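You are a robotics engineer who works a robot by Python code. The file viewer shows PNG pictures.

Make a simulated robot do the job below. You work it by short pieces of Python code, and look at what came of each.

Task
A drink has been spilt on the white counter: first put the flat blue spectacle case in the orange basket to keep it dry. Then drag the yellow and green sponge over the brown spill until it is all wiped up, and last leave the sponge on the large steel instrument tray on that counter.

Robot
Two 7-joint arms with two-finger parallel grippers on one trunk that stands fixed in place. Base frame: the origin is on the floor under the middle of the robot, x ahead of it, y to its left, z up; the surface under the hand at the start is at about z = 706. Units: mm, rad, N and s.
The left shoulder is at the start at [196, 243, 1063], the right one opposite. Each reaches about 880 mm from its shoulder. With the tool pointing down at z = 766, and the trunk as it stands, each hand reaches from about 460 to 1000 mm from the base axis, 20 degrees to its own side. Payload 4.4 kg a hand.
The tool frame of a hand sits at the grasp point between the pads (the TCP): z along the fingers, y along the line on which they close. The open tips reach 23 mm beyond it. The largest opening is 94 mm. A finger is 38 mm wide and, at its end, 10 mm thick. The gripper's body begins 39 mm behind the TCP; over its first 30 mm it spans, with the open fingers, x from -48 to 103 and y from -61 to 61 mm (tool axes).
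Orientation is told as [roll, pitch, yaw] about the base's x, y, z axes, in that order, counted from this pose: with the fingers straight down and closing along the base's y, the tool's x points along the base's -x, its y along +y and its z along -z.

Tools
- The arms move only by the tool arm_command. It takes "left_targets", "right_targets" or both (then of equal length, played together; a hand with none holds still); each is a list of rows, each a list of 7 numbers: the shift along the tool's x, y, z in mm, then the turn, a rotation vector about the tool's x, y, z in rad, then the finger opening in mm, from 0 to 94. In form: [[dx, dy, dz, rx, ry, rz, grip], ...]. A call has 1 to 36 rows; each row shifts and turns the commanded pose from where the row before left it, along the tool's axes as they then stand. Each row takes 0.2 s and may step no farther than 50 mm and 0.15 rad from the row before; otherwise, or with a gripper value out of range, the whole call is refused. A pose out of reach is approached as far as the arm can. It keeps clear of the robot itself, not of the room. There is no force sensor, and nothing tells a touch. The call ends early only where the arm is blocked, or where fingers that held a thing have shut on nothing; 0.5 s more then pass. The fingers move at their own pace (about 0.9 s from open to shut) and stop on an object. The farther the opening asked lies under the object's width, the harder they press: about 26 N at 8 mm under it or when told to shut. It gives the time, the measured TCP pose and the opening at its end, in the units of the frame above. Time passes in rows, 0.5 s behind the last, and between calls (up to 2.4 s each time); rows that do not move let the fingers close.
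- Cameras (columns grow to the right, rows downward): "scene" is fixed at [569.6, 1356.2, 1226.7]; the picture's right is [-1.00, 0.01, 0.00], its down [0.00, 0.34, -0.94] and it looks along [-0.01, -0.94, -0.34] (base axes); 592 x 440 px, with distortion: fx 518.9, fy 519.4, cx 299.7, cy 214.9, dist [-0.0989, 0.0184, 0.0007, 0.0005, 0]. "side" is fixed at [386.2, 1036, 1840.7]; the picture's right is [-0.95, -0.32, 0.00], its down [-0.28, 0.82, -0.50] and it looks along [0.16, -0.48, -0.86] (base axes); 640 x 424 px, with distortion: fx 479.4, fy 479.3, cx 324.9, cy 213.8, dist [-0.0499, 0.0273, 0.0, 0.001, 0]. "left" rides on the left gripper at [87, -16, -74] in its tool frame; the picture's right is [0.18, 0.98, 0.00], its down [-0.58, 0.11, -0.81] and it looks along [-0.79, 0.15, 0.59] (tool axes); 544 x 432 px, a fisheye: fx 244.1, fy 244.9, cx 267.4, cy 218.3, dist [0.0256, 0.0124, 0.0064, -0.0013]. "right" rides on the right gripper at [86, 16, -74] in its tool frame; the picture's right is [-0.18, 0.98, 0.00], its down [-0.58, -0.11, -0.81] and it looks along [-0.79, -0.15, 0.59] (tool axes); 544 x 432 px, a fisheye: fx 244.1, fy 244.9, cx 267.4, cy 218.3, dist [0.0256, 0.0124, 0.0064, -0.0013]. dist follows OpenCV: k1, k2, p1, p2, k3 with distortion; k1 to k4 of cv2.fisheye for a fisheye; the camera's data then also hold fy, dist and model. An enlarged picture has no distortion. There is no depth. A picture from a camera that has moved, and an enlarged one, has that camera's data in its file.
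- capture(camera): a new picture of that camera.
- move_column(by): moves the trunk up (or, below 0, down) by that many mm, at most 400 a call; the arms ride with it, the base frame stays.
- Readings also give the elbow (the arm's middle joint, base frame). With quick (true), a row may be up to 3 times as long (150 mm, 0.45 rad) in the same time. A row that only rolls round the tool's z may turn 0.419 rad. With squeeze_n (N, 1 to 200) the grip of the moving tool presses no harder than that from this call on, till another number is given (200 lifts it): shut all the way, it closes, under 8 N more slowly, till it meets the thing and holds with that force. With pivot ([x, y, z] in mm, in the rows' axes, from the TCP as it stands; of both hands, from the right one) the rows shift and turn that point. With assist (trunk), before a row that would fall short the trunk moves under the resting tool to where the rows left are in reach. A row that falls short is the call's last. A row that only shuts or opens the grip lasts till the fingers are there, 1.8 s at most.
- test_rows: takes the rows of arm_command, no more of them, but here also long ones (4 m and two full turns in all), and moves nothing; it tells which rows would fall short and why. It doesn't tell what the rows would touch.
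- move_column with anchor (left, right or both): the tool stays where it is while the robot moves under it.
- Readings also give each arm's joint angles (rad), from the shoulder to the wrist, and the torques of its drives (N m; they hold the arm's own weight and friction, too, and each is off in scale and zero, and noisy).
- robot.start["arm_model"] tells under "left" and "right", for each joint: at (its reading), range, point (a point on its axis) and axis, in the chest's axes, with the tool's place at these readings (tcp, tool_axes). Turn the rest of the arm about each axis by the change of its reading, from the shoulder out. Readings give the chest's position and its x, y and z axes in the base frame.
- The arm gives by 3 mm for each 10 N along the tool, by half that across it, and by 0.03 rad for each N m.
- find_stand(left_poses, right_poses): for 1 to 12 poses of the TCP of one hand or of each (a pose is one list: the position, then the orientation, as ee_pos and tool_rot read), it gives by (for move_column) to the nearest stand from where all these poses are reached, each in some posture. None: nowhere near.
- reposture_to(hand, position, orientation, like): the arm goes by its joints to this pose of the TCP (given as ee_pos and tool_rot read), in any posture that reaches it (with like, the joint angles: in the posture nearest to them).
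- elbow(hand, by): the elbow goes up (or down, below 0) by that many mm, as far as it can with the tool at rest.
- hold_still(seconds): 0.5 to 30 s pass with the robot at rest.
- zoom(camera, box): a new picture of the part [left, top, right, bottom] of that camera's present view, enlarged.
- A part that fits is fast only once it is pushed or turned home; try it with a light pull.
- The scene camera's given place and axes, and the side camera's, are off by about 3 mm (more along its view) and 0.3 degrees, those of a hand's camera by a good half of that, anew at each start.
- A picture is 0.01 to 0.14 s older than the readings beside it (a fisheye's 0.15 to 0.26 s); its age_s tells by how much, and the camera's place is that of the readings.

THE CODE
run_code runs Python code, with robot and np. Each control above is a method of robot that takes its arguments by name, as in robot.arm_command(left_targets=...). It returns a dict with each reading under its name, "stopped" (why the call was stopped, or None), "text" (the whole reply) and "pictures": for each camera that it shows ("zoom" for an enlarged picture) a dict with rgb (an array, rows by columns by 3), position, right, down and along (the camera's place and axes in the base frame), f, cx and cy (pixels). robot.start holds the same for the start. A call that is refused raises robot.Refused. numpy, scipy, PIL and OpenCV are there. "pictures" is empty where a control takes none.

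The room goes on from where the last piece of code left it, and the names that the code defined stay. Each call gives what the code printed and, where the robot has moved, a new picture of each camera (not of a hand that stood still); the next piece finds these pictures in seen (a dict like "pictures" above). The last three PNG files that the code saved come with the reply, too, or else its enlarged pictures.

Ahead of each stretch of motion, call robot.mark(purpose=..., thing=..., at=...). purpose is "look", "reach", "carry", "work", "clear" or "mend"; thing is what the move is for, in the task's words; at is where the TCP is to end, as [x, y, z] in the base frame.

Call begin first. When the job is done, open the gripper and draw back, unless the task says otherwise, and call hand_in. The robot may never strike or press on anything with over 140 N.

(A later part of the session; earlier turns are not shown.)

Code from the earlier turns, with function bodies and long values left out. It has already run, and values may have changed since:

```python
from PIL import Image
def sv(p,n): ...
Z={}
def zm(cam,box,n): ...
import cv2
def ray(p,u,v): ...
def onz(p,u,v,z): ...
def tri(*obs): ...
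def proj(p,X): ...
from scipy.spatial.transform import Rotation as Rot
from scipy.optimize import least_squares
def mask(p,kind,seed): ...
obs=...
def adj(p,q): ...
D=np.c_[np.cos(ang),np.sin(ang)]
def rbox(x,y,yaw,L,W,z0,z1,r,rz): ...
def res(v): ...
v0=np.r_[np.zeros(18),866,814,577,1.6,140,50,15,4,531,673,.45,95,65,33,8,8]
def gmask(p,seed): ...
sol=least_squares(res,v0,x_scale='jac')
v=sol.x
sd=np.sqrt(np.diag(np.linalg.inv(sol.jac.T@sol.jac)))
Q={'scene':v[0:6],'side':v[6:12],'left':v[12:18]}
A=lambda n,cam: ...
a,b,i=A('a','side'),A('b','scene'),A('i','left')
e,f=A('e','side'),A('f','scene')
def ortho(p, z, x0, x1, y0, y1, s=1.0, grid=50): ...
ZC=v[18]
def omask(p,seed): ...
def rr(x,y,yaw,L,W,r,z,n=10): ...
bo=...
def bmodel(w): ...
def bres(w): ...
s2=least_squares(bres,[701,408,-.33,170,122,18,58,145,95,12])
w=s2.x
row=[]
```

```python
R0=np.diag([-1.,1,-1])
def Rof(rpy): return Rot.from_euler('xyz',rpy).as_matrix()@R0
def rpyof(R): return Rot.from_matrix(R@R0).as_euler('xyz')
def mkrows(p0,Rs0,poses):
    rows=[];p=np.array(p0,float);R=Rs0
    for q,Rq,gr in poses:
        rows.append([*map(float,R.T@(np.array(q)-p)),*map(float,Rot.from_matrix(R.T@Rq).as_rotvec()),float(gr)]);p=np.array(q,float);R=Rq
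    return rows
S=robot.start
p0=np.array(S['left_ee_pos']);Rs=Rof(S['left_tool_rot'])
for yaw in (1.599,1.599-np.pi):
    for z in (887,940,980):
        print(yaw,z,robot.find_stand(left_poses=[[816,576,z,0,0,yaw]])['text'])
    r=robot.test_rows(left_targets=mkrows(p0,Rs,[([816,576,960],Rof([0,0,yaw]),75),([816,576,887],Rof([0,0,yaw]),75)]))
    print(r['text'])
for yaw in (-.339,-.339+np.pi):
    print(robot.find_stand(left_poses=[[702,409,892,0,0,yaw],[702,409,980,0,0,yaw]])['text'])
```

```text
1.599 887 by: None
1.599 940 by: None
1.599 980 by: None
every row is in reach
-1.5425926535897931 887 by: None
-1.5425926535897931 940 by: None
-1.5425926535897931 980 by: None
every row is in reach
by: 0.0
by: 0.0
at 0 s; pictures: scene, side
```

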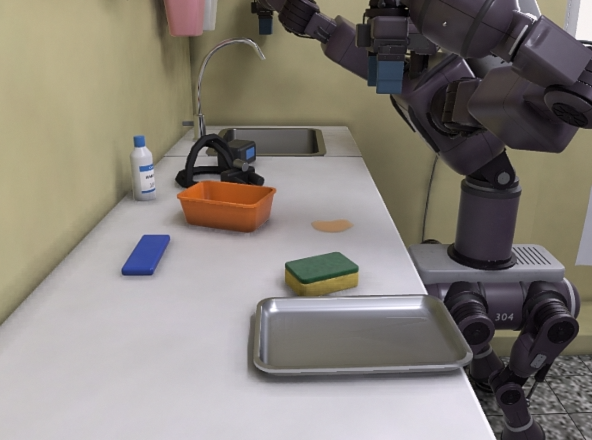

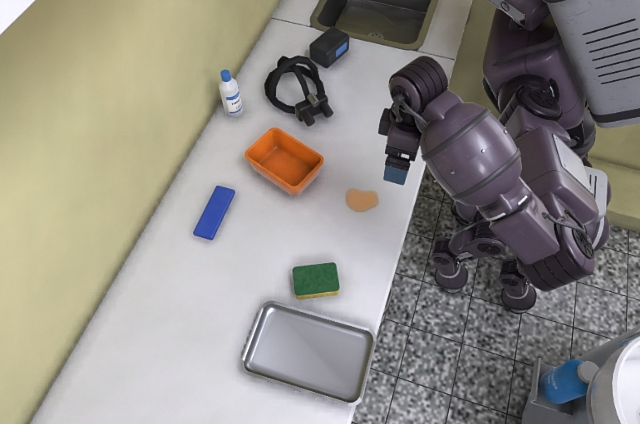

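```python
AM=S['arm_model']['left']
def fk(q,st=S):
    Rr=np.eye(3);t=np.zeros(3);pts=[]
    for j in range(7):
        pt=np.array(AM['point'][j]);ax=np.array(AM['axis'][j]);ax/=np.linalg.norm(ax)
        pts.append(Rr@pt+t)
        Rj=Rot.from_rotvec(ax*(q[j]-AM['at'][j])).as_matrix()
        t=t+Rr@(pt-Rj@pt);Rr=Rr@Rj
    pts.append(Rr@np.array(AM['tcp'])+t)
    C=np.array(st['chest axes']).T
    return np.array(pts)@C.T+st['chest position'],C@Rr@np.array(AM['tool_axes']).T
P,R=fk(S['left_joint angles']);print(P,R)
rg=np.array(AM['range'])
def ik(p,Rt,q0):
    def r(q):
        P,R=fk(q);return np.r_[(P[-1]-p),200*Rot.from_matrix(R.T@Rt).as_rotvec(),1.0*(q-q0)]
    s=least_squares(r,np.clip(q0,rg[:,0]+1e-3,rg[:,1]-1e-3),bounds=(rg[:,0],rg[:,1]));return s.x,np.linalg.norm(s.fun[:6])
q=np.array(S['left_joint angles'])
for t in np.linspace(0,1,11)[1:]:
    q,e_=ik(p0+(np.array([816,576,950])-p0)*t,Rof([0,0,-1.543*t]),q);print(q,round(e_,1),fk(q)[0][3])
for dx in (0,5,10,15,20,30):
    r=robot.test_rows(left_targets=mkrows(p0,Rs,[([816+dx,576,950],Rof([0,0,-1.543]),75),([816+dx,576,885],Rof([0,0,-1.543]),75),([810,572,975],Rof([0,0,-1.543]),75),([702,409,975],Rof([0,0,-.339]),75),([702,409,890],Rof([0,0,-.339]),75),([702,409,975],Rof([0,0,-.339]),75),([531,666,960],Rof([0,0,.454]),75),([531,666,890],Rof([0,0,.454]),75),([500,520,890],Rof([0,0,0]),75),([500,330,890],Rof([0,0,0]),75),([495,815,950],Rof([0,0,0]),75),([495,815,890],Rof([0,0,0]),75)]))
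    print(dx,r['text'])
```

```text
[[ 204.736  171.3   1048.384]
 [ 196.222  243.396 1062.421]
 [ 173.142  351.606 1081.878]
 [ 144.536  606.112 1146.054]
 [ 239.596  584.921 1207.284]
 [ 425.847  482.035 1306.955]
 [ 425.757  482.06  1251.988]
 [ 425.564  482.109 1144.977]] [[-1.     0.001 -0.002]
 [ 0.001  1.     0.001]
 [ 0.002  0.001 -1.   ]]
[-0.785  1.539  1.937  2.049  2.016 -1.945  0.313] 0.0 [ 168.695  608.059 1149.007]
[-0.804  1.606  1.864  1.975  1.948 -1.879  0.117] 0.0 [ 194.596  608.256 1152.512]
[-0.828  1.679  1.803  1.886  1.894 -1.815 -0.079] 0.0 [ 222.533  606.563 1155.516]
[-0.855  1.758  1.754  1.783  1.853 -1.756 -0.279] 0.0 [ 252.481  602.692 1157.261]
[-0.885  1.844  1.715  1.664  1.823 -1.701 -0.484] 0.0 [ 284.315  596.268 1157.139]
[-0.915  1.936  1.685  1.529  1.802 -1.653 -0.695] 0.0 [ 317.936  586.795 1154.61 ]
[-0.947  2.037  1.664  1.373  1.79  -1.613 -0.916] 0.0 [ 353.382  573.528 1149.127]
[-0.979  2.151  1.652  1.188  1.784 -1.583 -1.151] 0.0 [ 391.005  555.136 1140.055]
[-1.009  2.285  1.648  0.957  1.781 -1.566 -1.409] 0.0 [ 432.017  528.629 1126.515]
[-1.031  2.472  1.648  0.615  1.778 -1.569 -1.724] 0.0 [ 481.621  483.349 1106.211]
0 every row is in reach
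5 every row is in reach
10 every row is in reach
15 left hand would fall short: row 1, 2 (row 1: joint 2 at its end (1 is at the shoulder); short by 4.0 mm and 0.017 rad; another posture of the arm reaches the last pose; with assist the robot looks for a place from which the rows are in reach)
20 left hand would fall short: row 1, 2 (row 1: joint 2 at its end (1 is at the shoulder); short by 9.0 mm and 0.035 rad; another posture of the arm reaches the last pose; with assist the robot looks for a place from which the rows are in reach)
30 left hand would fall short: row 1, 2 (row 1: joint 2 at its end (1 is at the shoulder); short by 20.0 mm and 0.07 rad; another posture of the arm reaches the last pose; with assist the robot looks for a place from which the rows are in reach)
at 0 s; pictures: scene, side
```

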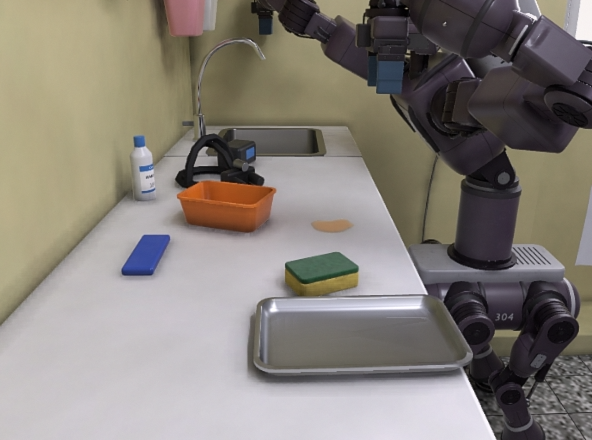

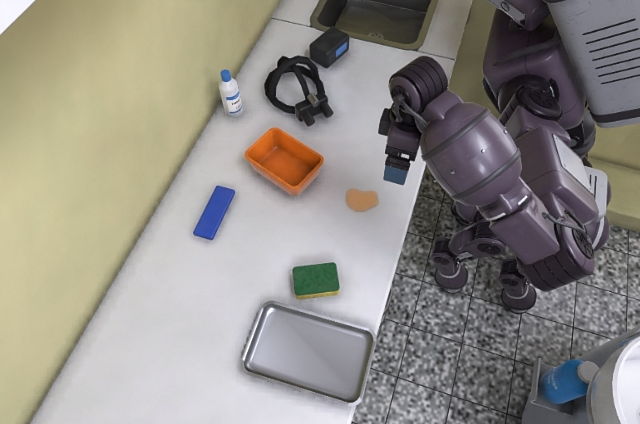

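```python
CMD={'p':p0.copy(),'R':Rs.copy(),'g':94.}
def state4(): return np.r_[CMD['p'],rpyof(CMD['R'])[2],CMD['g']]
def plan(wps,vmax=44,wmax=.135,acc=16,blend=40,gmax=25):
    # waypoints [x,y,z,yaw,grip]; rounded corners, eased ends
    W=[state4()]+[np.array(w_,float) for w_ in wps]
    pts=[W[0]]
    for k in range(1,len(W)-1):
        a_,b_,c_=W[k-1:k+2];la=np.linalg.norm((b_-a_)[:3]);lc=np.linalg.norm((c_-b_)[:3])
        s_=b_+(a_-b_)*min(.5,blend/max(la,1e-6));e_=b_+(c_-b_)*min(.5,blend/max(lc,1e-6))
        pts+=[(1-t)**2*s_+2*t*(1-t)*b_+t*t*e_ for t in np.linspace(0,1,20)]
    pts=np.array(pts+[W[-1]]);dd=np.diff(pts,axis=0)
    ds=np.maximum.reduce([np.linalg.norm(dd[:,:3],axis=1),np.abs(dd[:,3])*vmax/wmax,np.abs(dd[:,4])*vmax/gmax])+1e-9
    s=np.r_[0,np.cumsum(ds)];L=s[-1]
    vp=min(vmax,np.sqrt(L*acc));ta=vp/acc;T=L/vp+ta;n=int(np.ceil(T))
    ts=np.linspace(0,T,n+1)[1:]
    ss=np.where(ts<ta,.5*acc*ts**2,np.where(ts>T-ta,L-.5*acc*(T-ts)**2,vp*(ts-ta/2)))
    out=np.array([np.interp(ss,s,pts[:,k]) for k in range(5)]).T
    return [(o[:3],Rof([0,0,o[3]]),o[4]) for o in out]
def show(r):
    for k in('stopped','t','left_ee_pos','left_tool_rot','left_grip_width','left_joint angles','left_joint torques','left_elbow','chest position'): print(k,r.get(k))
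def run(poses,**kw):
    global LAST
    rows=mkrows(CMD['p'],CMD['R'],poses)
    r=robot.arm_command(left_targets=rows,**kw);LAST=r
    CMD.update(p=np.array(poses[-1][0],float),R=poses[-1][1],g=float(poses[-1][2]))
    print(len(rows),'rows; cmd',CMD['p'],rpyof(CMD['R']));show(r);return r
yc=1.599-np.pi
ps=plan([[806,574,975,yc+.04,73],[816,576,930,yc,72]])
t_=robot.test_rows(left_targets=mkrows(CMD['p'],CMD['R'],ps))['text'];print(t_)
if t_.startswith('every'):
    robot.mark(purpose='reach',thing='flat blue spectacle case',at=[816,576,888])
    run(ps)
```

```text
every row is in reach
15 rows; cmd [816. 576. 930.] [ 0.     0.    -1.543]
stopped None
t 3.5
left_ee_pos [817.9, 574.4, 930.4]
left_tool_rot [0.001, 0.003, -1.546]
left_grip_width 73.1
left_joint angles [-0.997, 2.478, 1.468, 0.623, 1.909, -1.494, -1.73]
left_joint torques [21.16, -6.35, 4.87, -3.32, 0.11, -0.09, -0.01]
left_elbow [482.5, 481.4, 1106.1]
chest position [189.0, 0.4, 1060.6]
at 4 s; pictures: scene, left, side
```

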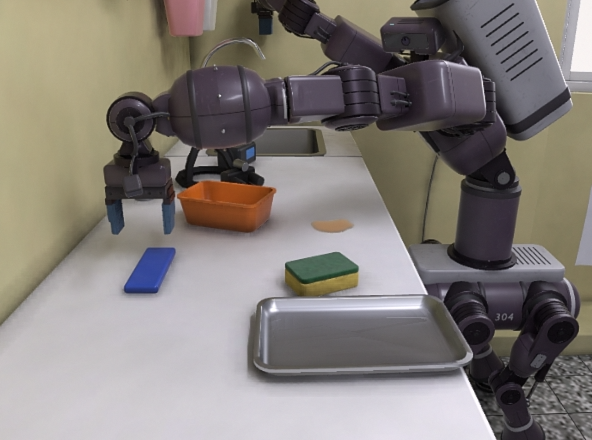

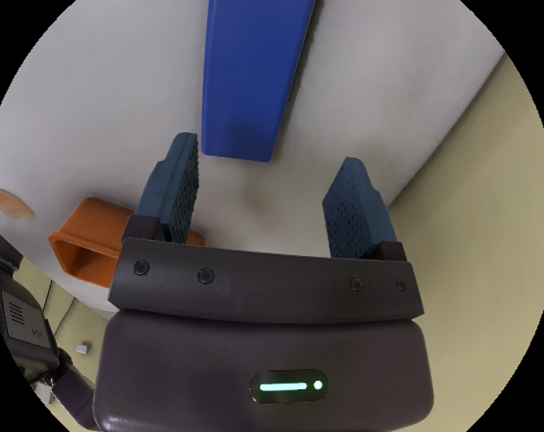

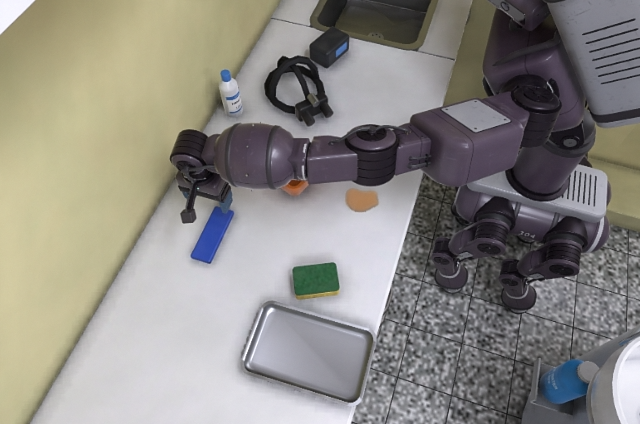

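```python
zm('scene',[103,232,198,304],'g2')
zm('side',[163,197,263,272],'h2')
L2=robot.capture(camera='left')['pictures']['left']
Z['l2']=L2
sv(L2,'l2.png')
# left camera correction in camera's own frame
Lp=S['pictures']['left'];C0=np.array([Lp['right'],Lp['down'],Lp['along']])
def adjL(p,q=None):
    q=Q['left'] if q is None else q
    C=np.array([p['right'],p['down'],p['along']]);M=C.T@C0
    return adj(p,np.r_[M@q[:3],M@q[3:]])
o2=[(A('g2','scene'),mask(Z['g2'],'blue',(280,220))),(A('h2','side'),mask(Z['h2'],'blue',(300,250))),(adjL(L2),mask(L2,'blue',(250,80)))]
def cres(u):
    P=rbox(u[0],u[1],u[2],v[22],v[23],ZC,ZC+v[24],v[25],v[25]);out=[]
    for k,(p,ct) in enumerate(o2[:2]):
        e_=(proj(p,P)@D.T).max(0)-(ct@D.T).max(0)-.5
        if k==1: e_=e_[D@[-.4,.9]>0.05]
        out+=list(e_)
    return np.array(out)
s3=least_squares(cres,[800,630,1.6]);print(s3.x,np.abs(s3.fun).max())
u=s3.x
for uv in [(203,152),(271,160),(208,0),(316,0)]: print(onz(adjL(L2),*uv,ZC+11))
```

```text
g2 {'position': array([ 569.6, 1356.2, 1226.7]), 'right': array([-1.   ,  0.006,  0.   ]), 'down': array([ 0.002,  0.342, -0.94 ]), 'along': array([-0.006, -0.94 , -0.342]), 'f': 3130.8, 'cx': 1207.9, 'cy': -102.7, 'age_s': 0.109, 'rgb': (444, 592, 3)}
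h2 {'position': array([ 386.2, 1036. , 1840.7]), 'right': array([-0.947, -0.321,  0.   ]), 'down': array([-0.277,  0.819, -0.502]), 'along': array([ 0.161, -0.476, -0.865]), 'f': 2681.0, 'cx': 949.1, 'cy': 94.5, 'age_s': 0.06, 'rgb': (422, 640, 3)}
[793.295 634.894   1.594] 1.9647645573651857
[778.735 550.495 872.91 ]
[826.403 552.048 872.91 ]
[775.123 646.835 872.91 ]
[824.524 656.895 872.91 ]
at 4 s; pictures: g2.png, h2.png, l2.png
```

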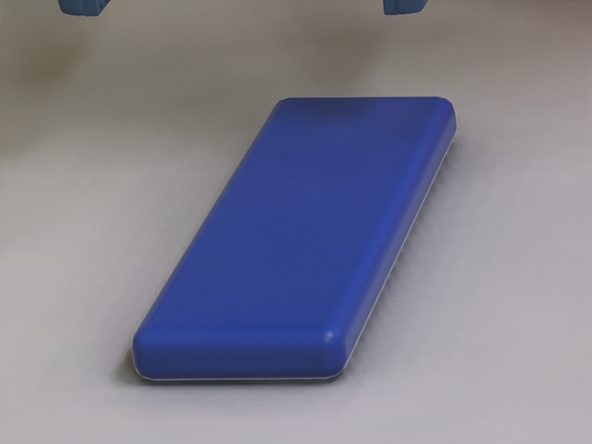

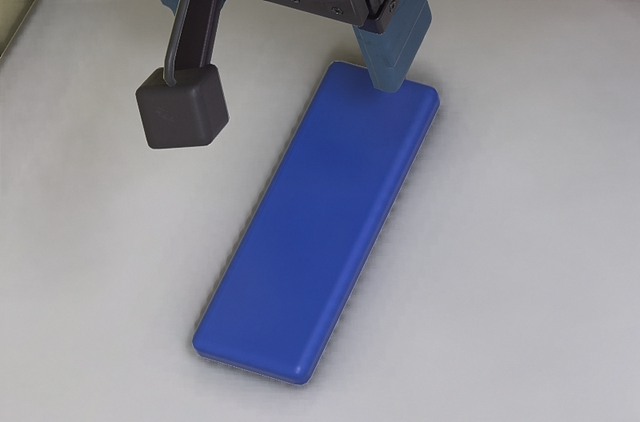

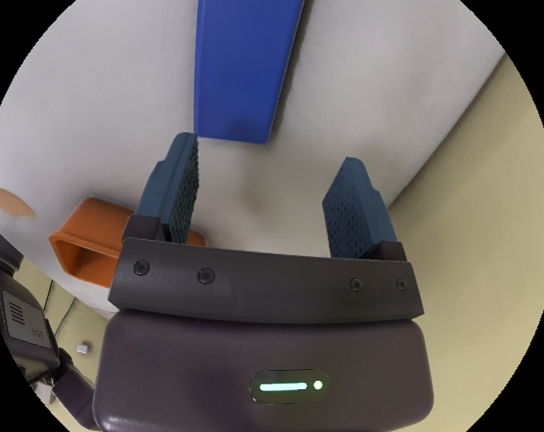

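```python
r=robot.hold_still(seconds=1.0);show(r)
zm('scene',[103,232,198,304],'g3')
zm('side',[163,197,263,272],'h3')
L3=robot.capture(camera='left')['pictures']['left'];Z['l3']=L3
o2=[(A('g3','scene'),mask(Z['g3'],'blue',(280,220))),(A('h3','side'),mask(Z['h3'],'blue',(300,250))),(adjL(L3),mask(L3,'blue',(240,60)))]
s3=least_squares(cres,[800,630,1.6]);print(s3.x,np.abs(s3.fun).max());u=s3.x
im=cv2.resize(L3['rgb'],None,fx=2,fy=2)
P=rbox(u[0],u[1],u[2],v[22],v[23],ZC,ZC+v[24],v[25],v[25])
for q_ in proj(adjL(L3),P): cv2.circle(im,(int(q_[0]*2+1),int(q_[1]*2+1)),0,(255,0,0))
Image.fromarray(im).save('m.png')
```

```text
stopped None
t 4.7
left_ee_pos [817.7, 574.6, 930.5]
left_tool_rot [0.001, 0.003, -1.544]
left_grip_width 73.1
left_joint angles [-0.997, 2.477, 1.47, 0.623, 1.909, -1.494, -1.73]
left_joint torques [21.67, -6.54, 4.62, -3.08, 0.01, -0.03, 0.03]
left_elbow [482.5, 481.4, 1106.1]
chest position [188.9, 0.5, 1060.6]
g3 {'position': array([ 569.6, 1356.2, 1226.7]), 'right': array([-1.   ,  0.006,  0.   ]), 'down': array([ 0.002,  0.342, -0.94 ]), 'along': array([-0.006, -0.94 , -0.342]), 'f': 3130.8, 'cx': 1207.9, 'cy': -102.7, 'age_s': 0.107, 'rgb': (444, 592, 3)}
h3 {'position': array([ 386.2, 1036. , 1840.7]), 'right': array([-0.947, -0.321,  0.   ]), 'down': array([-0.277,  0.819, -0.502]), 'along': array([ 0.161, -0.476, -0.865]), 'f': 2681.0, 'cx': 949.1, 'cy': 94.5, 'age_s': 0.059, 'rgb': (422, 640, 3)}
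[792.905 635.742   1.593] 1.442832331964837
at 5 s; pictures: scene, side, g3.png, h3.png, m.png
```

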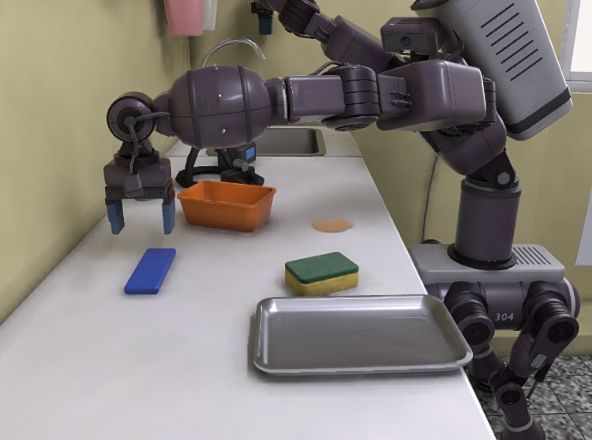

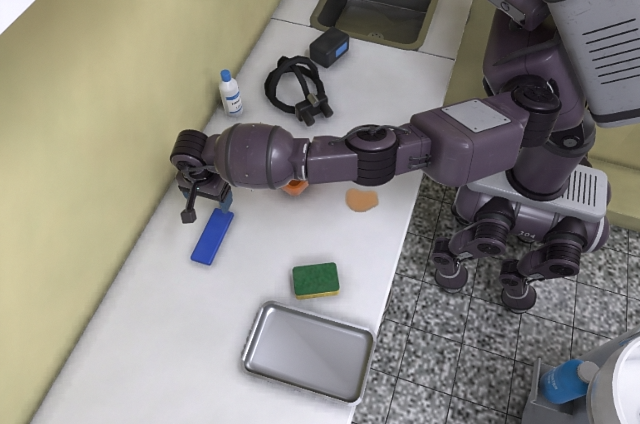

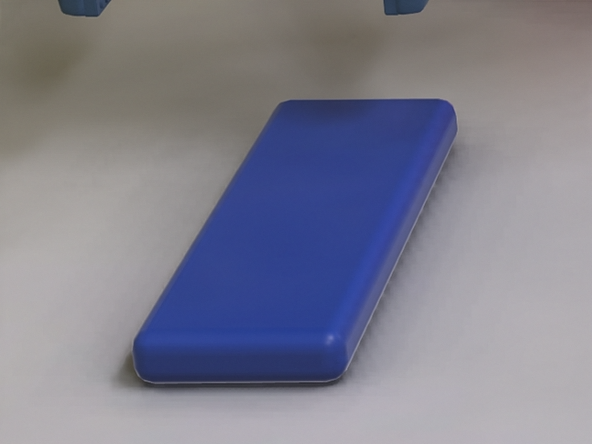

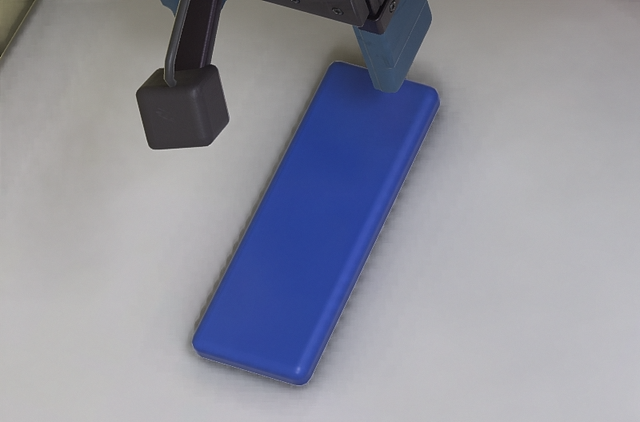

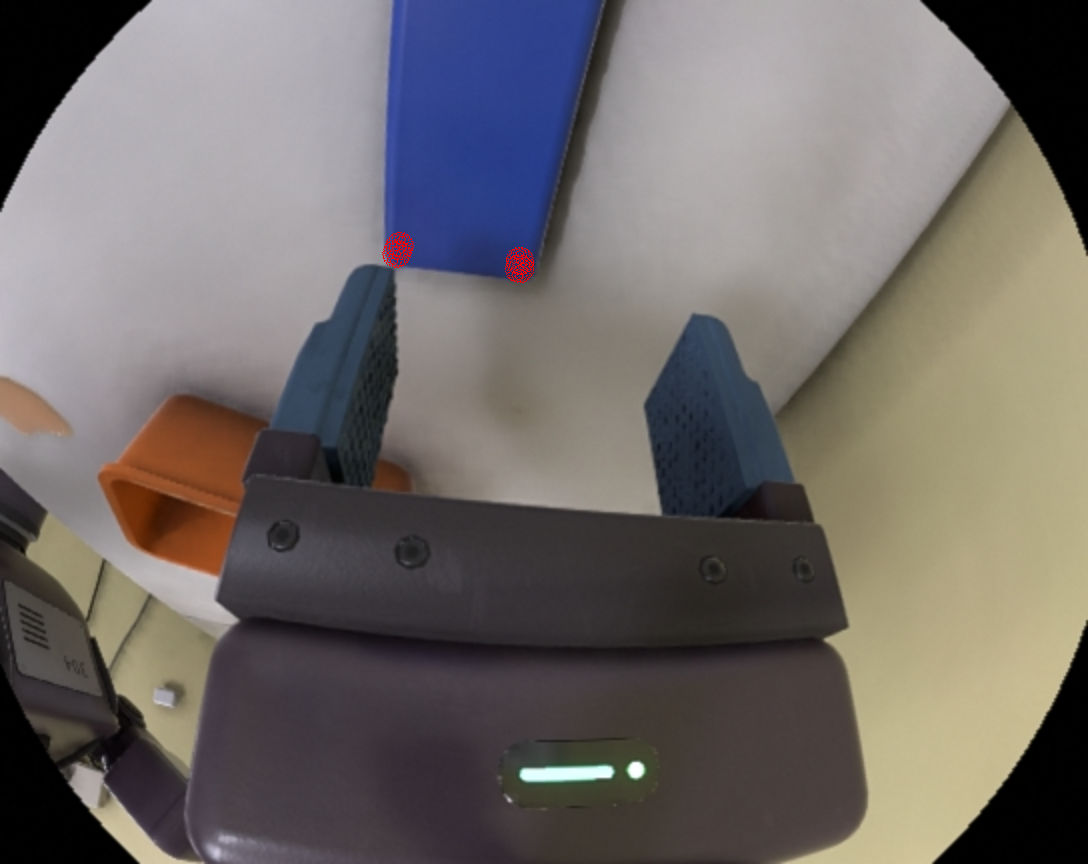

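```python
zm('scene',[95,175,190,247],'ft')
zm('left',[170,0,330,160],'l4')
def tool2base(r,pts): return np.array(pts,float)@Rof(r['left_tool_rot']).T+r['left_ee_pos']
gw=r['left_grip_width']/2
tips=[[sx*sxx,sy*(gw+t),23] for sx in(-1,1) for sxx in (19,) for sy in(-1,1) for t in(0,10)]
im=cv2.resize(Z['ft']['rgb'],None,fx=2,fy=2)
for q_ in proj(A('ft','scene'),tool2base(r,tips)): cv2.circle(im,(int(q_[0]*2+1),int(q_[1]*2+1)),2,(255,0,0),-1)
Image.fromarray(im).save('m.png')
ct4=mask(Z['l4'],'blue',(280,300))
from scipy.spatial import ConvexHull
def hull_dist(uv,pts):
    eq=ConvexHull(uv).equations; return (pts@eq[:,:2].T+eq[:,2]).max(1)
c4=ct4[(ct4[:,1]>5)&(ct4[:,1]<538)][::12]
def res2(vv):
    out=list(res(vv[:34]));u=vv[34:37];zc=vv[18]
    P=rbox(u[0],u[1],u[2],vv[22],vv[23],zc,zc+vv[24],vv[25],vv[25])
    for k,(n,q_) in enumerate((('g3',vv[0:6]),('h3',vv[6:12]))):
        e_=(proj(adj(Z[n],q_),P)@D.T).max(0)-(o2[k][1]@D.T).max(0)-.5
        if k==1: e_=e_[D@[-.4,.9]>0.05]
        out+=list(e_/3)
    out+=list((hull_dist(proj(adj(adjL(Z['l4'],vv[12:18]),vv[37:43]),P),c4)+.5)/4)
    out+=list(vv[37:40]/.7)+list(vv[40:43]/.002)
    return np.array(out)
s4=least_squares(res2,np.r_[v,u,np.zeros(6)],x_scale='jac',loss='soft_l1');vv=s4.x
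sd=np.sqrt(np.diag(np.linalg.inv(s4.jac.T@s4.jac)))
print(s4.cost);print(vv[:18].reshape(3,6));print('zc',vv[18],sd[18]);print(vv[19:26],vv[26:34],vv[34:37],vv[37:])
```

```text
ft {'position': array([ 569.6, 1356.2, 1226.7]), 'right': array([-1.   ,  0.006,  0.   ]), 'down': array([ 0.002,  0.342, -0.94 ]), 'along': array([-0.006, -0.94 , -0.342]), 'f': 3136.2, 'cx': 1258.1, 'cy': 246.2, 'age_s': 0.107, 'rgb': (444, 592, 3)}
l4 {'position': array([ 800. ,  660.1, 1004. ]), 'right': array([0.978, 0.211, 0.002]), 'down': array([ 0.123, -0.579,  0.806]), 'along': array([ 0.171, -0.788, -0.592]), 'f': 536.7, 'cx': 329.4, 'cy': 674.1, 'age_s': 0.174, 'rgb': (544, 544, 3)}
6.623407557003714
[[ 0.817  0.562 -1.042  0.005  0.008  0.001]
 [ 0.691 -0.69   0.129 -0.003  0.001  0.001]
 [-0.006 -0.169  0.421  0.001 -0.002  0.   ]]
zc 861.4114011415337 1.971013258295801
[816.788 576.163   1.599 139.628  49.162  13.524   4.466] [531.848 666.187   0.454  94.483  64.152  32.607   7.577   8.871] [793.534 635.658   1.593] [-0.075 -0.04  -0.05  -0.     0.     0.   ]
at 5 s; pictures: ft.png, l4.png, m.png
```

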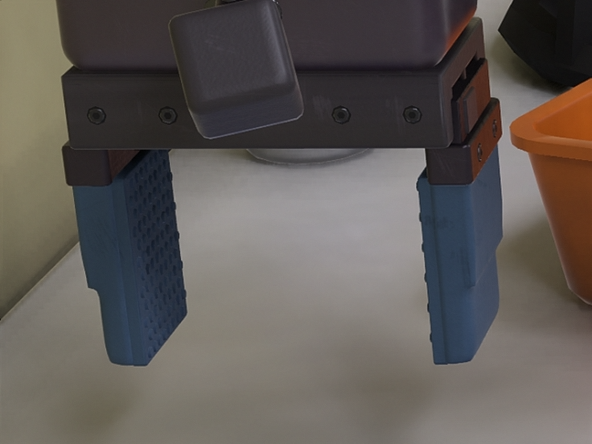

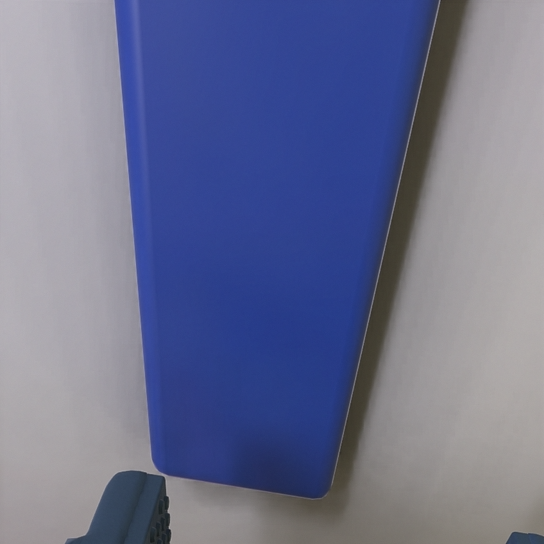

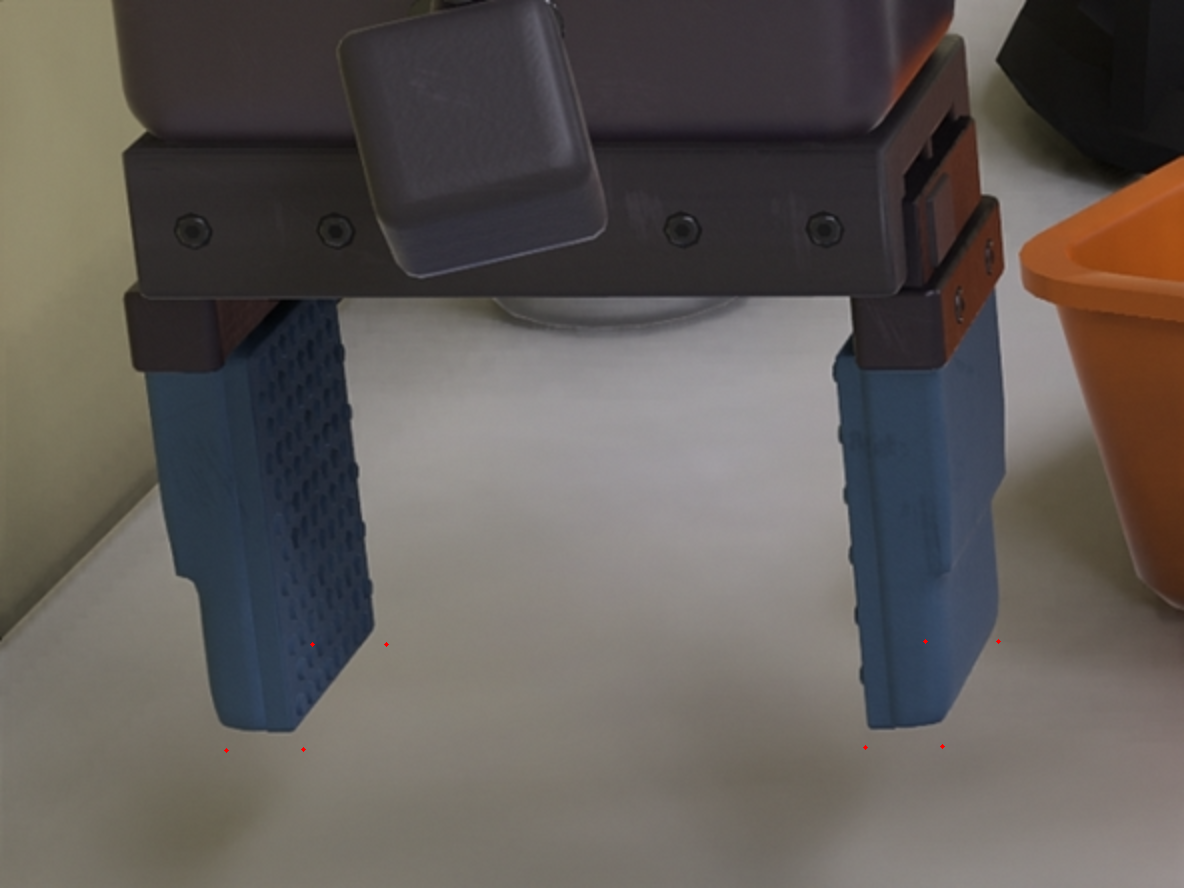

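```python
r_ft=r
TP=tool2base(r_ft,[[19,gw+.7,23],[19,-gw-.7,23],[-19,gw+.7,23]]);TU=np.array([[146.5,365],[434.5,363.5],[186,313.5]])
def res3(vv):
    return np.r_[res2(vv),((proj(adj(Z['ft'],vv[:6]),TP)-TU)/3.5).ravel()]
s4=least_squares(res3,vv,x_scale='jac');vv=s4.x
sd=np.sqrt(np.diag(np.linalg.inv(s4.jac.T@s4.jac)))
print(s4.cost);print(vv[:18].reshape(3,6));print('zc',vv[18],sd[18]);print(vv[19:26],vv[26:34],vv[34:37],vv[37:])
v=vv[:34];ZC=v[18];Q={'scene':v[0:6],'side':v[6:12],'left':v[12:18]};u=vv[34:37]
yc=u[2]-np.pi
ps=plan([[u[0],u[1],922,yc,72],[u[0],u[1],ZC+26,yc,72]],blend=15,acc=12)
print(robot.test_rows(left_targets=mkrows(CMD['p'],CMD['R'],ps))['text'])
for p_ in ps: print(p_[0])
```

```text
9.316435184567588
[[ 0.173  0.7   -2.606  0.005  0.008  0.001]
 [ 0.616 -0.801 -0.651 -0.002  0.001  0.001]
 [-0.579 -0.6   -0.741  0.001 -0.     0.   ]]
zc 859.4900220891074 0.7114104111434234
[816.098 576.115   1.599 139.83   49.435  13.645   4.718] [531.074 666.193   0.455  94.548  64.26   32.751   7.625   8.853] [792.852 635.642   1.593] [-0.291 -0.25  -0.07  -0.     0.     0.   ]
every row is in reach
[814.083 580.94  929.337]
[808.332 595.759 927.35 ]
[798.746 620.457 924.037]
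[792.852 635.642 906.85 ]
[792.852 635.642 890.83 ]
[792.852 635.642 885.49 ]
at 5 s; pictures: scene, side
```

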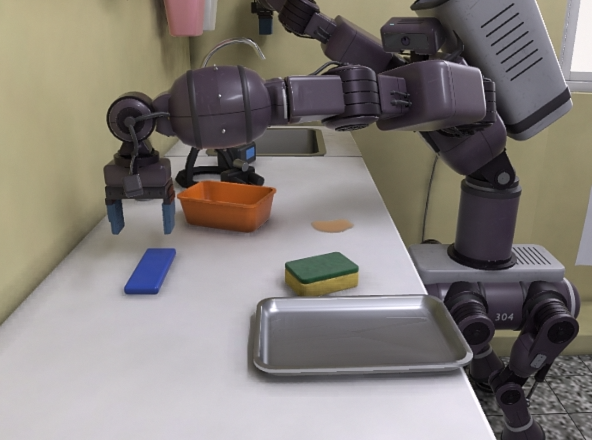

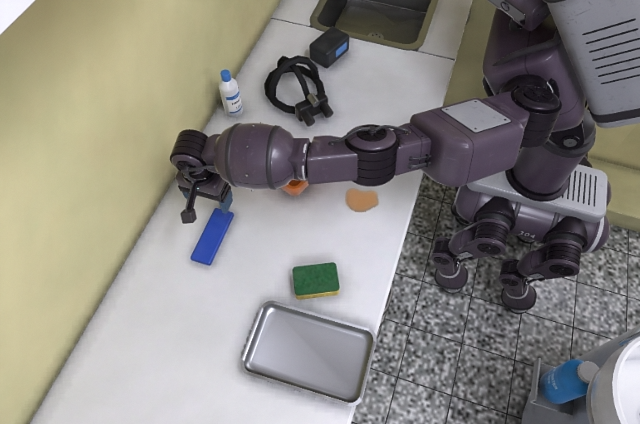

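```python
CMD['p']=np.array(r_ft['left_ee_pos'],float)
ps=plan([[u[0],u[1],922,yc,72],[u[0],u[1],ZC+26,yc,72]],blend=15,acc=10)
robot.mark(purpose='reach',thing='flat blue spectacle case',at=[u[0],u[1],ZC+26])
r=run(ps)
zm('scene',[100,215,205,300],'g4')
```

```text
7 rows; cmd [792.852 635.642 885.49 ] [ 0.     0.    -1.549]
stopped None
t 6.6
left_ee_pos [791.2, 635.7, 885.7]
left_tool_rot [0.001, 0.0, -1.553]
left_grip_width 73.1
left_joint angles [-1.127, 2.482, 1.471, 0.469, 1.981, -1.436, -1.915]
left_joint torques [19.99, -8.65, 3.54, -3.84, 0.08, -0.04, -0.01]
left_elbow [480.9, 486.7, 1081.2]
chest position [188.7, 0.5, 1060.6]
g4 {'position': array([ 569.6, 1356.2, 1226.7]), 'right': array([-1.   ,  0.006,  0.   ]), 'down': array([ 0.002,  0.342, -0.94 ]), 'along': array([-0.006, -0.94 , -0.342]), 'f': 2667.4, 'cx': 1062.7, 'cy': -0.6, 'age_s': 0.065, 'rgb': (444, 592, 3)}
at 7 s; pictures: scene, left, side, g4.png
```

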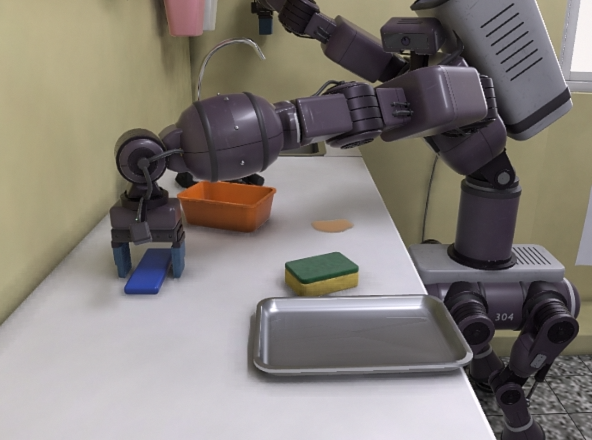

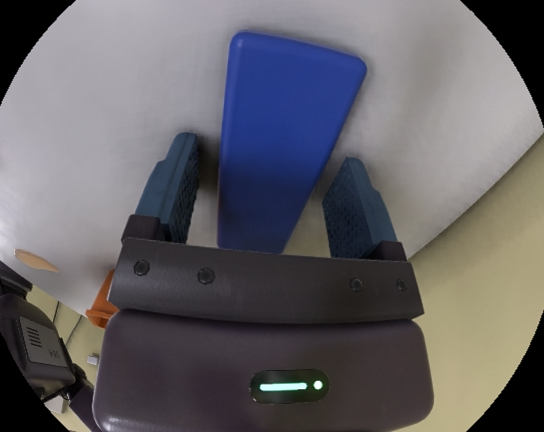

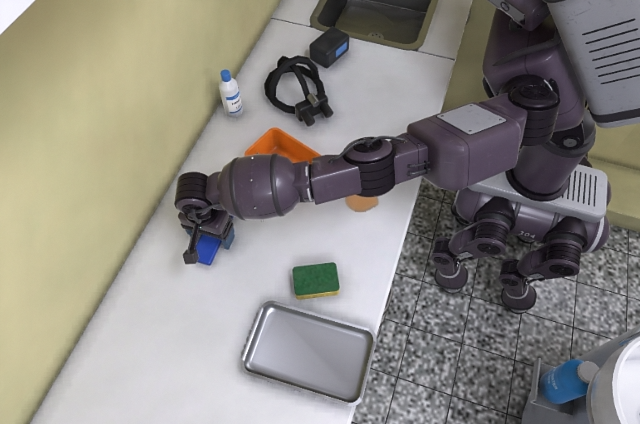

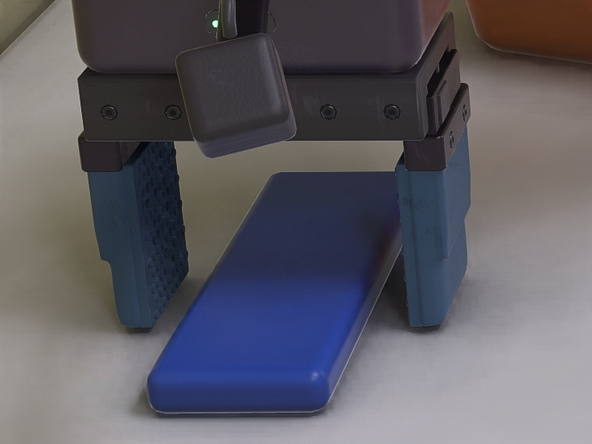

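```python
bo=[(A('ba','side'),bo[0][1]),(A('bb','scene'),bo[1][1]),(A('bc','left'),bo[2][1])]
s2=least_squares(bres,w);w=s2.x;print('basket',w)
robot.mark(purpose='reach',thing='flat blue spectacle case',at=list(CMD['p']))
r=run([(CMD['p'],CMD['R'],39.)])
if 44<r['left_grip_width']<52:
    ps=plan([[783,626,968,yc+.05,39],[w[0],w[1],968,w[2],39]],blend=45,acc=12)
    t_=robot.test_rows(left_targets=mkrows(CMD['p'],CMD['R'],ps))['text'];print(t_)
    if t_.startswith('every'):
        robot.mark(purpose='carry',thing='flat blue spectacle case',at=[w[0],w[1],895])
        r=run(ps)
        zm('scene',[160,130,300,245],'g5')
        zm('side',[225,110,345,205],'h5')
```

```text
basket [701.843 408.676  -0.338 168.629 118.554  18.79   60.665 140.306  91.34   13.691]
1 rows; cmd [792.852 635.642 885.49 ] [ 0.     0.    -1.549]
stopped None
t 7.6
left_ee_pos [791.0, 638.0, 884.5]
left_tool_rot [0.001, 0.0, -1.553]
left_grip_width 48.8
left_joint angles [-1.129, 2.48, 1.471, 0.471, 1.981, -1.436, -1.915]
left_joint torques [20.24, -9.15, 3.58, -3.67, 0.07, 0.0, -0.02]
left_elbow [480.9, 488.5, 1081.0]
chest position [188.9, 0.5, 1060.6]
every row is in reach
14 rows; cmd [701.843 408.676 968.   ] [ 0.     0.    -0.338]
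stopped None
t 10.7
left_ee_pos [700.0, 409.4, 966.5]
left_tool_rot [-0.001, 0.002, -0.341]
left_grip_width 48.8
left_joint angles [-0.667, 2.142, 1.307, 1.653, 1.85, -1.442, 0.171]
left_joint torques [15.57, 0.12, 8.0, -2.86, -0.05, 0.07, 0.02]
left_elbow [386.7, 550.9, 1166.3]
chest position [188.9, 0.5, 1060.7]
g5 {'position': array([ 569.6, 1356.2, 1226.7]), 'right': array([-1.   ,  0.006,  0.   ]), 'down': array([ 0.002,  0.342, -0.94 ]), 'along': array([-0.006, -0.94 , -0.342]), 'f': 1984.6, 'cx': 565.4, 'cy': 327.9, 'age_s': 0.094, 'rgb': (444, 592, 3)}
h5 {'position': array([ 386.2, 1036. , 1840.7]), 'right': array([-0.947, -0.321,  0.   ]), 'down': array([-0.277,  0.819, -0.502]), 'along': array([ 0.161, -0.476, -0.865]), 'f': 2121.4, 'cx': 497.5, 'cy': 461.4, 'age_s': 0.112, 'rgb': (422, 640, 3)}
at 11 s; pictures: scene, left, side, g5.png, h5.png
```

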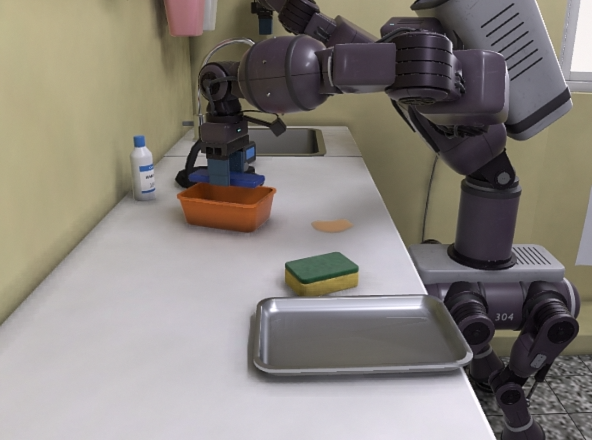

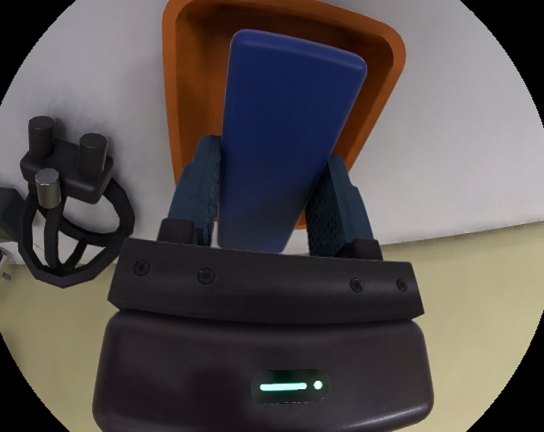

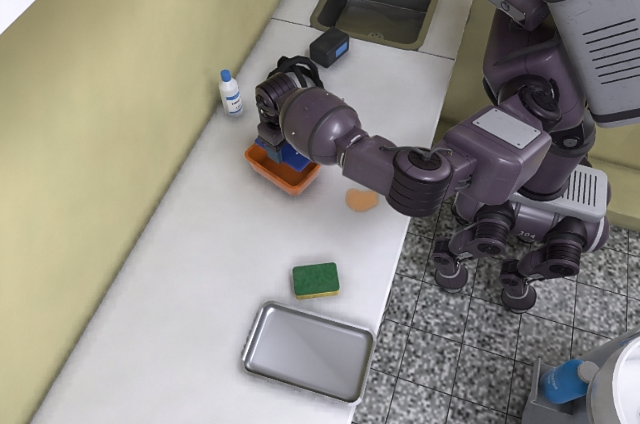

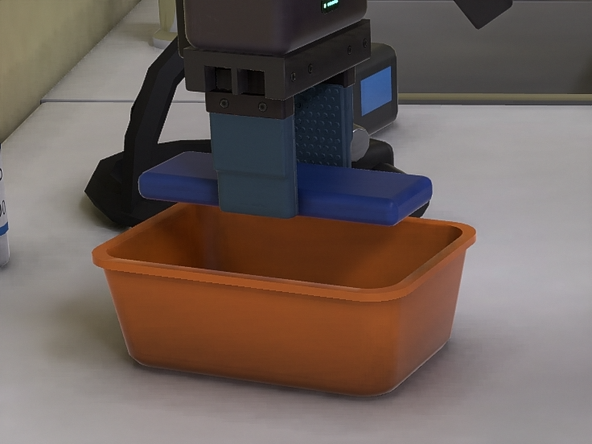

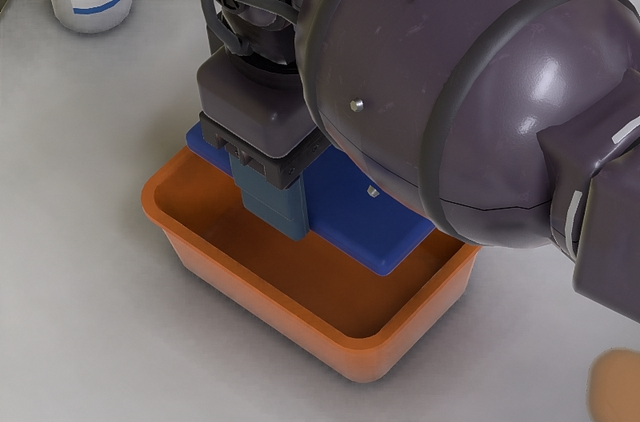

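```python
L5=robot.capture(camera='left')['pictures']['left']
rp=np.array(r['left_ee_pos']);Rr_=Rof(r['left_tool_rot'])
# case in hand from the grasp
Rg=Rof([.001,0,-1.553]);off=Rg.T@(np.array([u[0],u[1],ZC])-[791.0,638.0,884.5]);off[1]=0;print('off',off)
cb=rp+Rr_@off;print('case bottom centre',cb)
P=rbox(cb[0],cb[1],r['left_tool_rot'][2],v[22],v[23],cb[2],cb[2]+v[24],v[25],v[25])
def draw(im,uv,col,s=2): cv2.polylines(im,[(uv*s+(s-1)/2).round().astype(np.int32)],True,col,1)
for n,p in(('m1',adjL(L5)),('m2',A('g5','scene'))):
    im=cv2.resize(p['rgb'],None,fx=2,fy=2);im=np.clip(im*1.5,0,255).astype(np.uint8)
    for Lw in(0,14):
        Pq=rr(w[0],w[1],w[2],w[3]-Lw,w[4]-Lw,w[5]-Lw/2,ZC+w[6]);Pq=np.vstack([np.linspace(Pq[k-1],Pq[k],10) for k in range(len(Pq))])
        draw(im,proj(p,Pq),(0,255,0))
    if n=='m2':
        uv=proj(p,P);draw(im,uv[ConvexHull(uv).vertices],(255,0,0))
    else:
        for q_ in proj(p,P): cv2.circle(im,(int(q_[0]*2+1),int(q_[1]*2+1)),0,(255,0,0))
    Image.fromarray(im).save(n+'.png')
```

```text
off [-2.39   0.    25.012]
case bottom centre [702.197 408.594 941.484]
at 11 s; pictures: m1.png, m2.png
```

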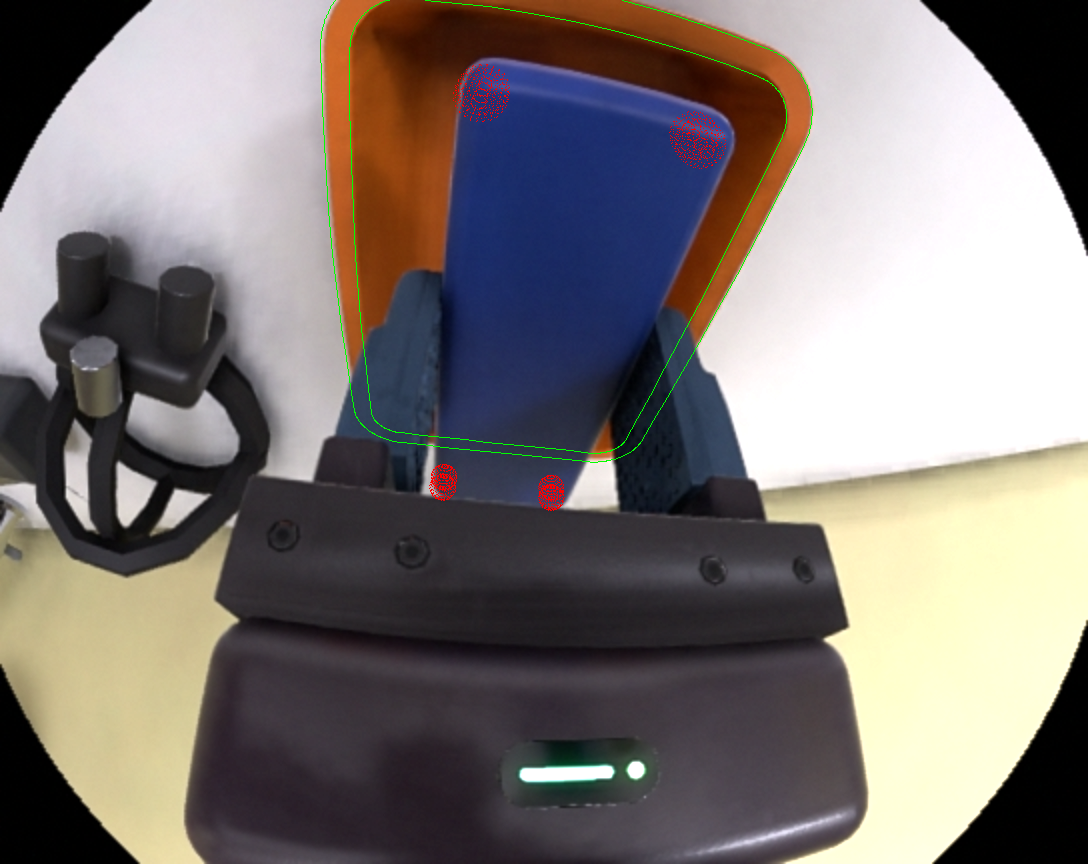

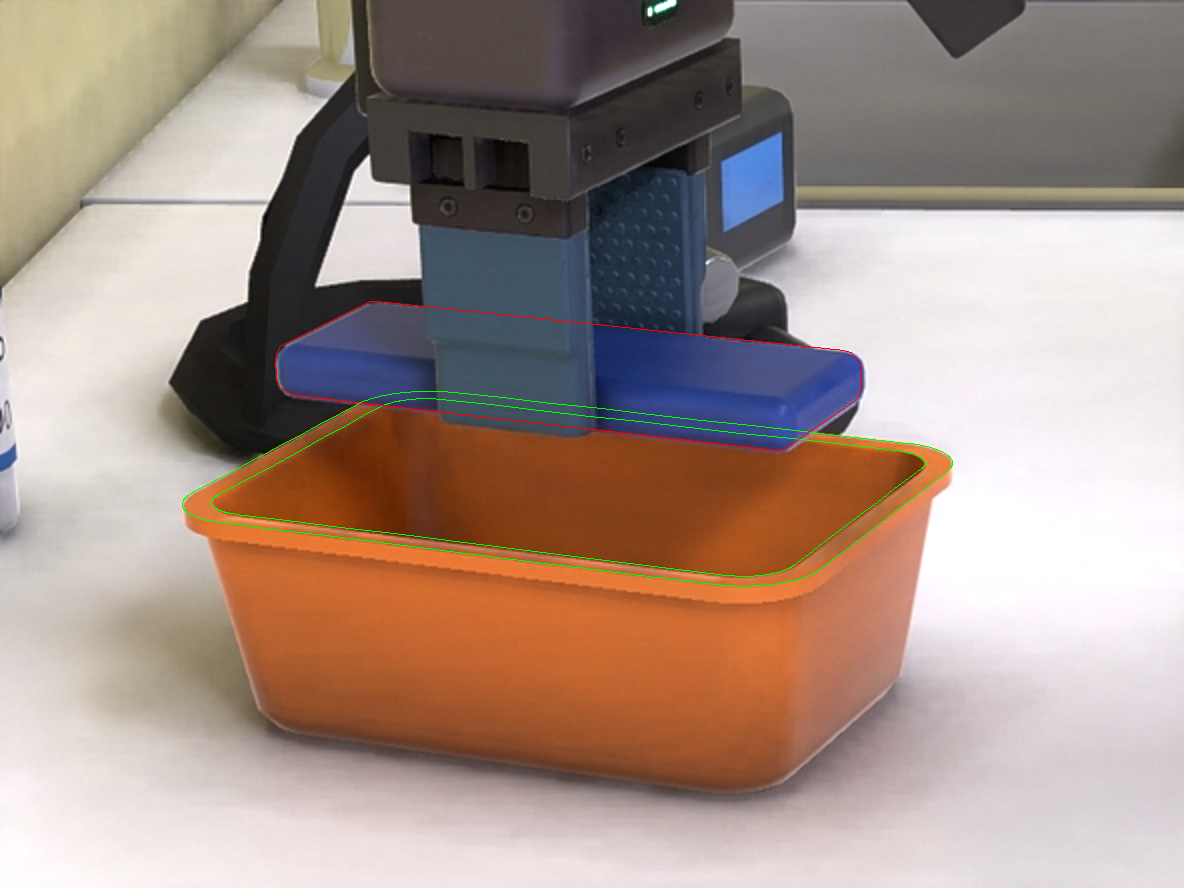

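```python
robot.mark(purpose='carry',thing='flat blue spectacle case',at=[700,409.4,ZC+34])
CMD['p']=np.array(r['left_ee_pos'],float)
x_,y_=699.8,409.4
ps=[(np.array([x_,y_,z]),CMD['R'],39.) for z in (962,951,937,923,911,903,898,895,ZC+34)]
r=run(ps)
zm('scene',[160,130,300,245],'g6')
zm('side',[225,110,345,205],'h6')
```

```text
9 rows; cmd [699.8  409.4  893.49] [ 0.     0.    -0.338]
stopped None
t 12.7
left_ee_pos [700.1, 411.2, 893.6]
left_tool_rot [-0.001, 0.0, -0.339]
left_grip_width 48.8
left_joint angles [-0.796, 2.168, 1.271, 1.669, 1.806, -1.276, 0.182]
left_joint torques [16.16, -1.8, 8.0, -2.09, 0.08, 0.08, 0.05]
left_elbow [395.3, 545.5, 1150.3]
chest position [189.0, 0.5, 1060.5]
g6 {'position': array([ 569.6, 1356.2, 1226.7]), 'right': array([-1.   ,  0.006,  0.   ]), 'down': array([ 0.002,  0.342, -0.94 ]), 'along': array([-0.006, -0.94 , -0.342]), 'f': 1984.6, 'cx': 565.4, 'cy': 327.9, 'age_s': 0.091, 'rgb': (444, 592, 3)}
h6 {'position': array([ 386.2, 1036. , 1840.7]), 'right': array([-0.947, -0.321,  0.   ]), 'down': array([-0.277,  0.819, -0.502]), 'along': array([ 0.161, -0.476, -0.865]), 'f': 2121.4, 'cx': 497.5, 'cy': 461.4, 'age_s': 0.109, 'rgb': (422, 640, 3)}
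at 13 s; pictures: scene, left, side, g6.png, h6.png
```

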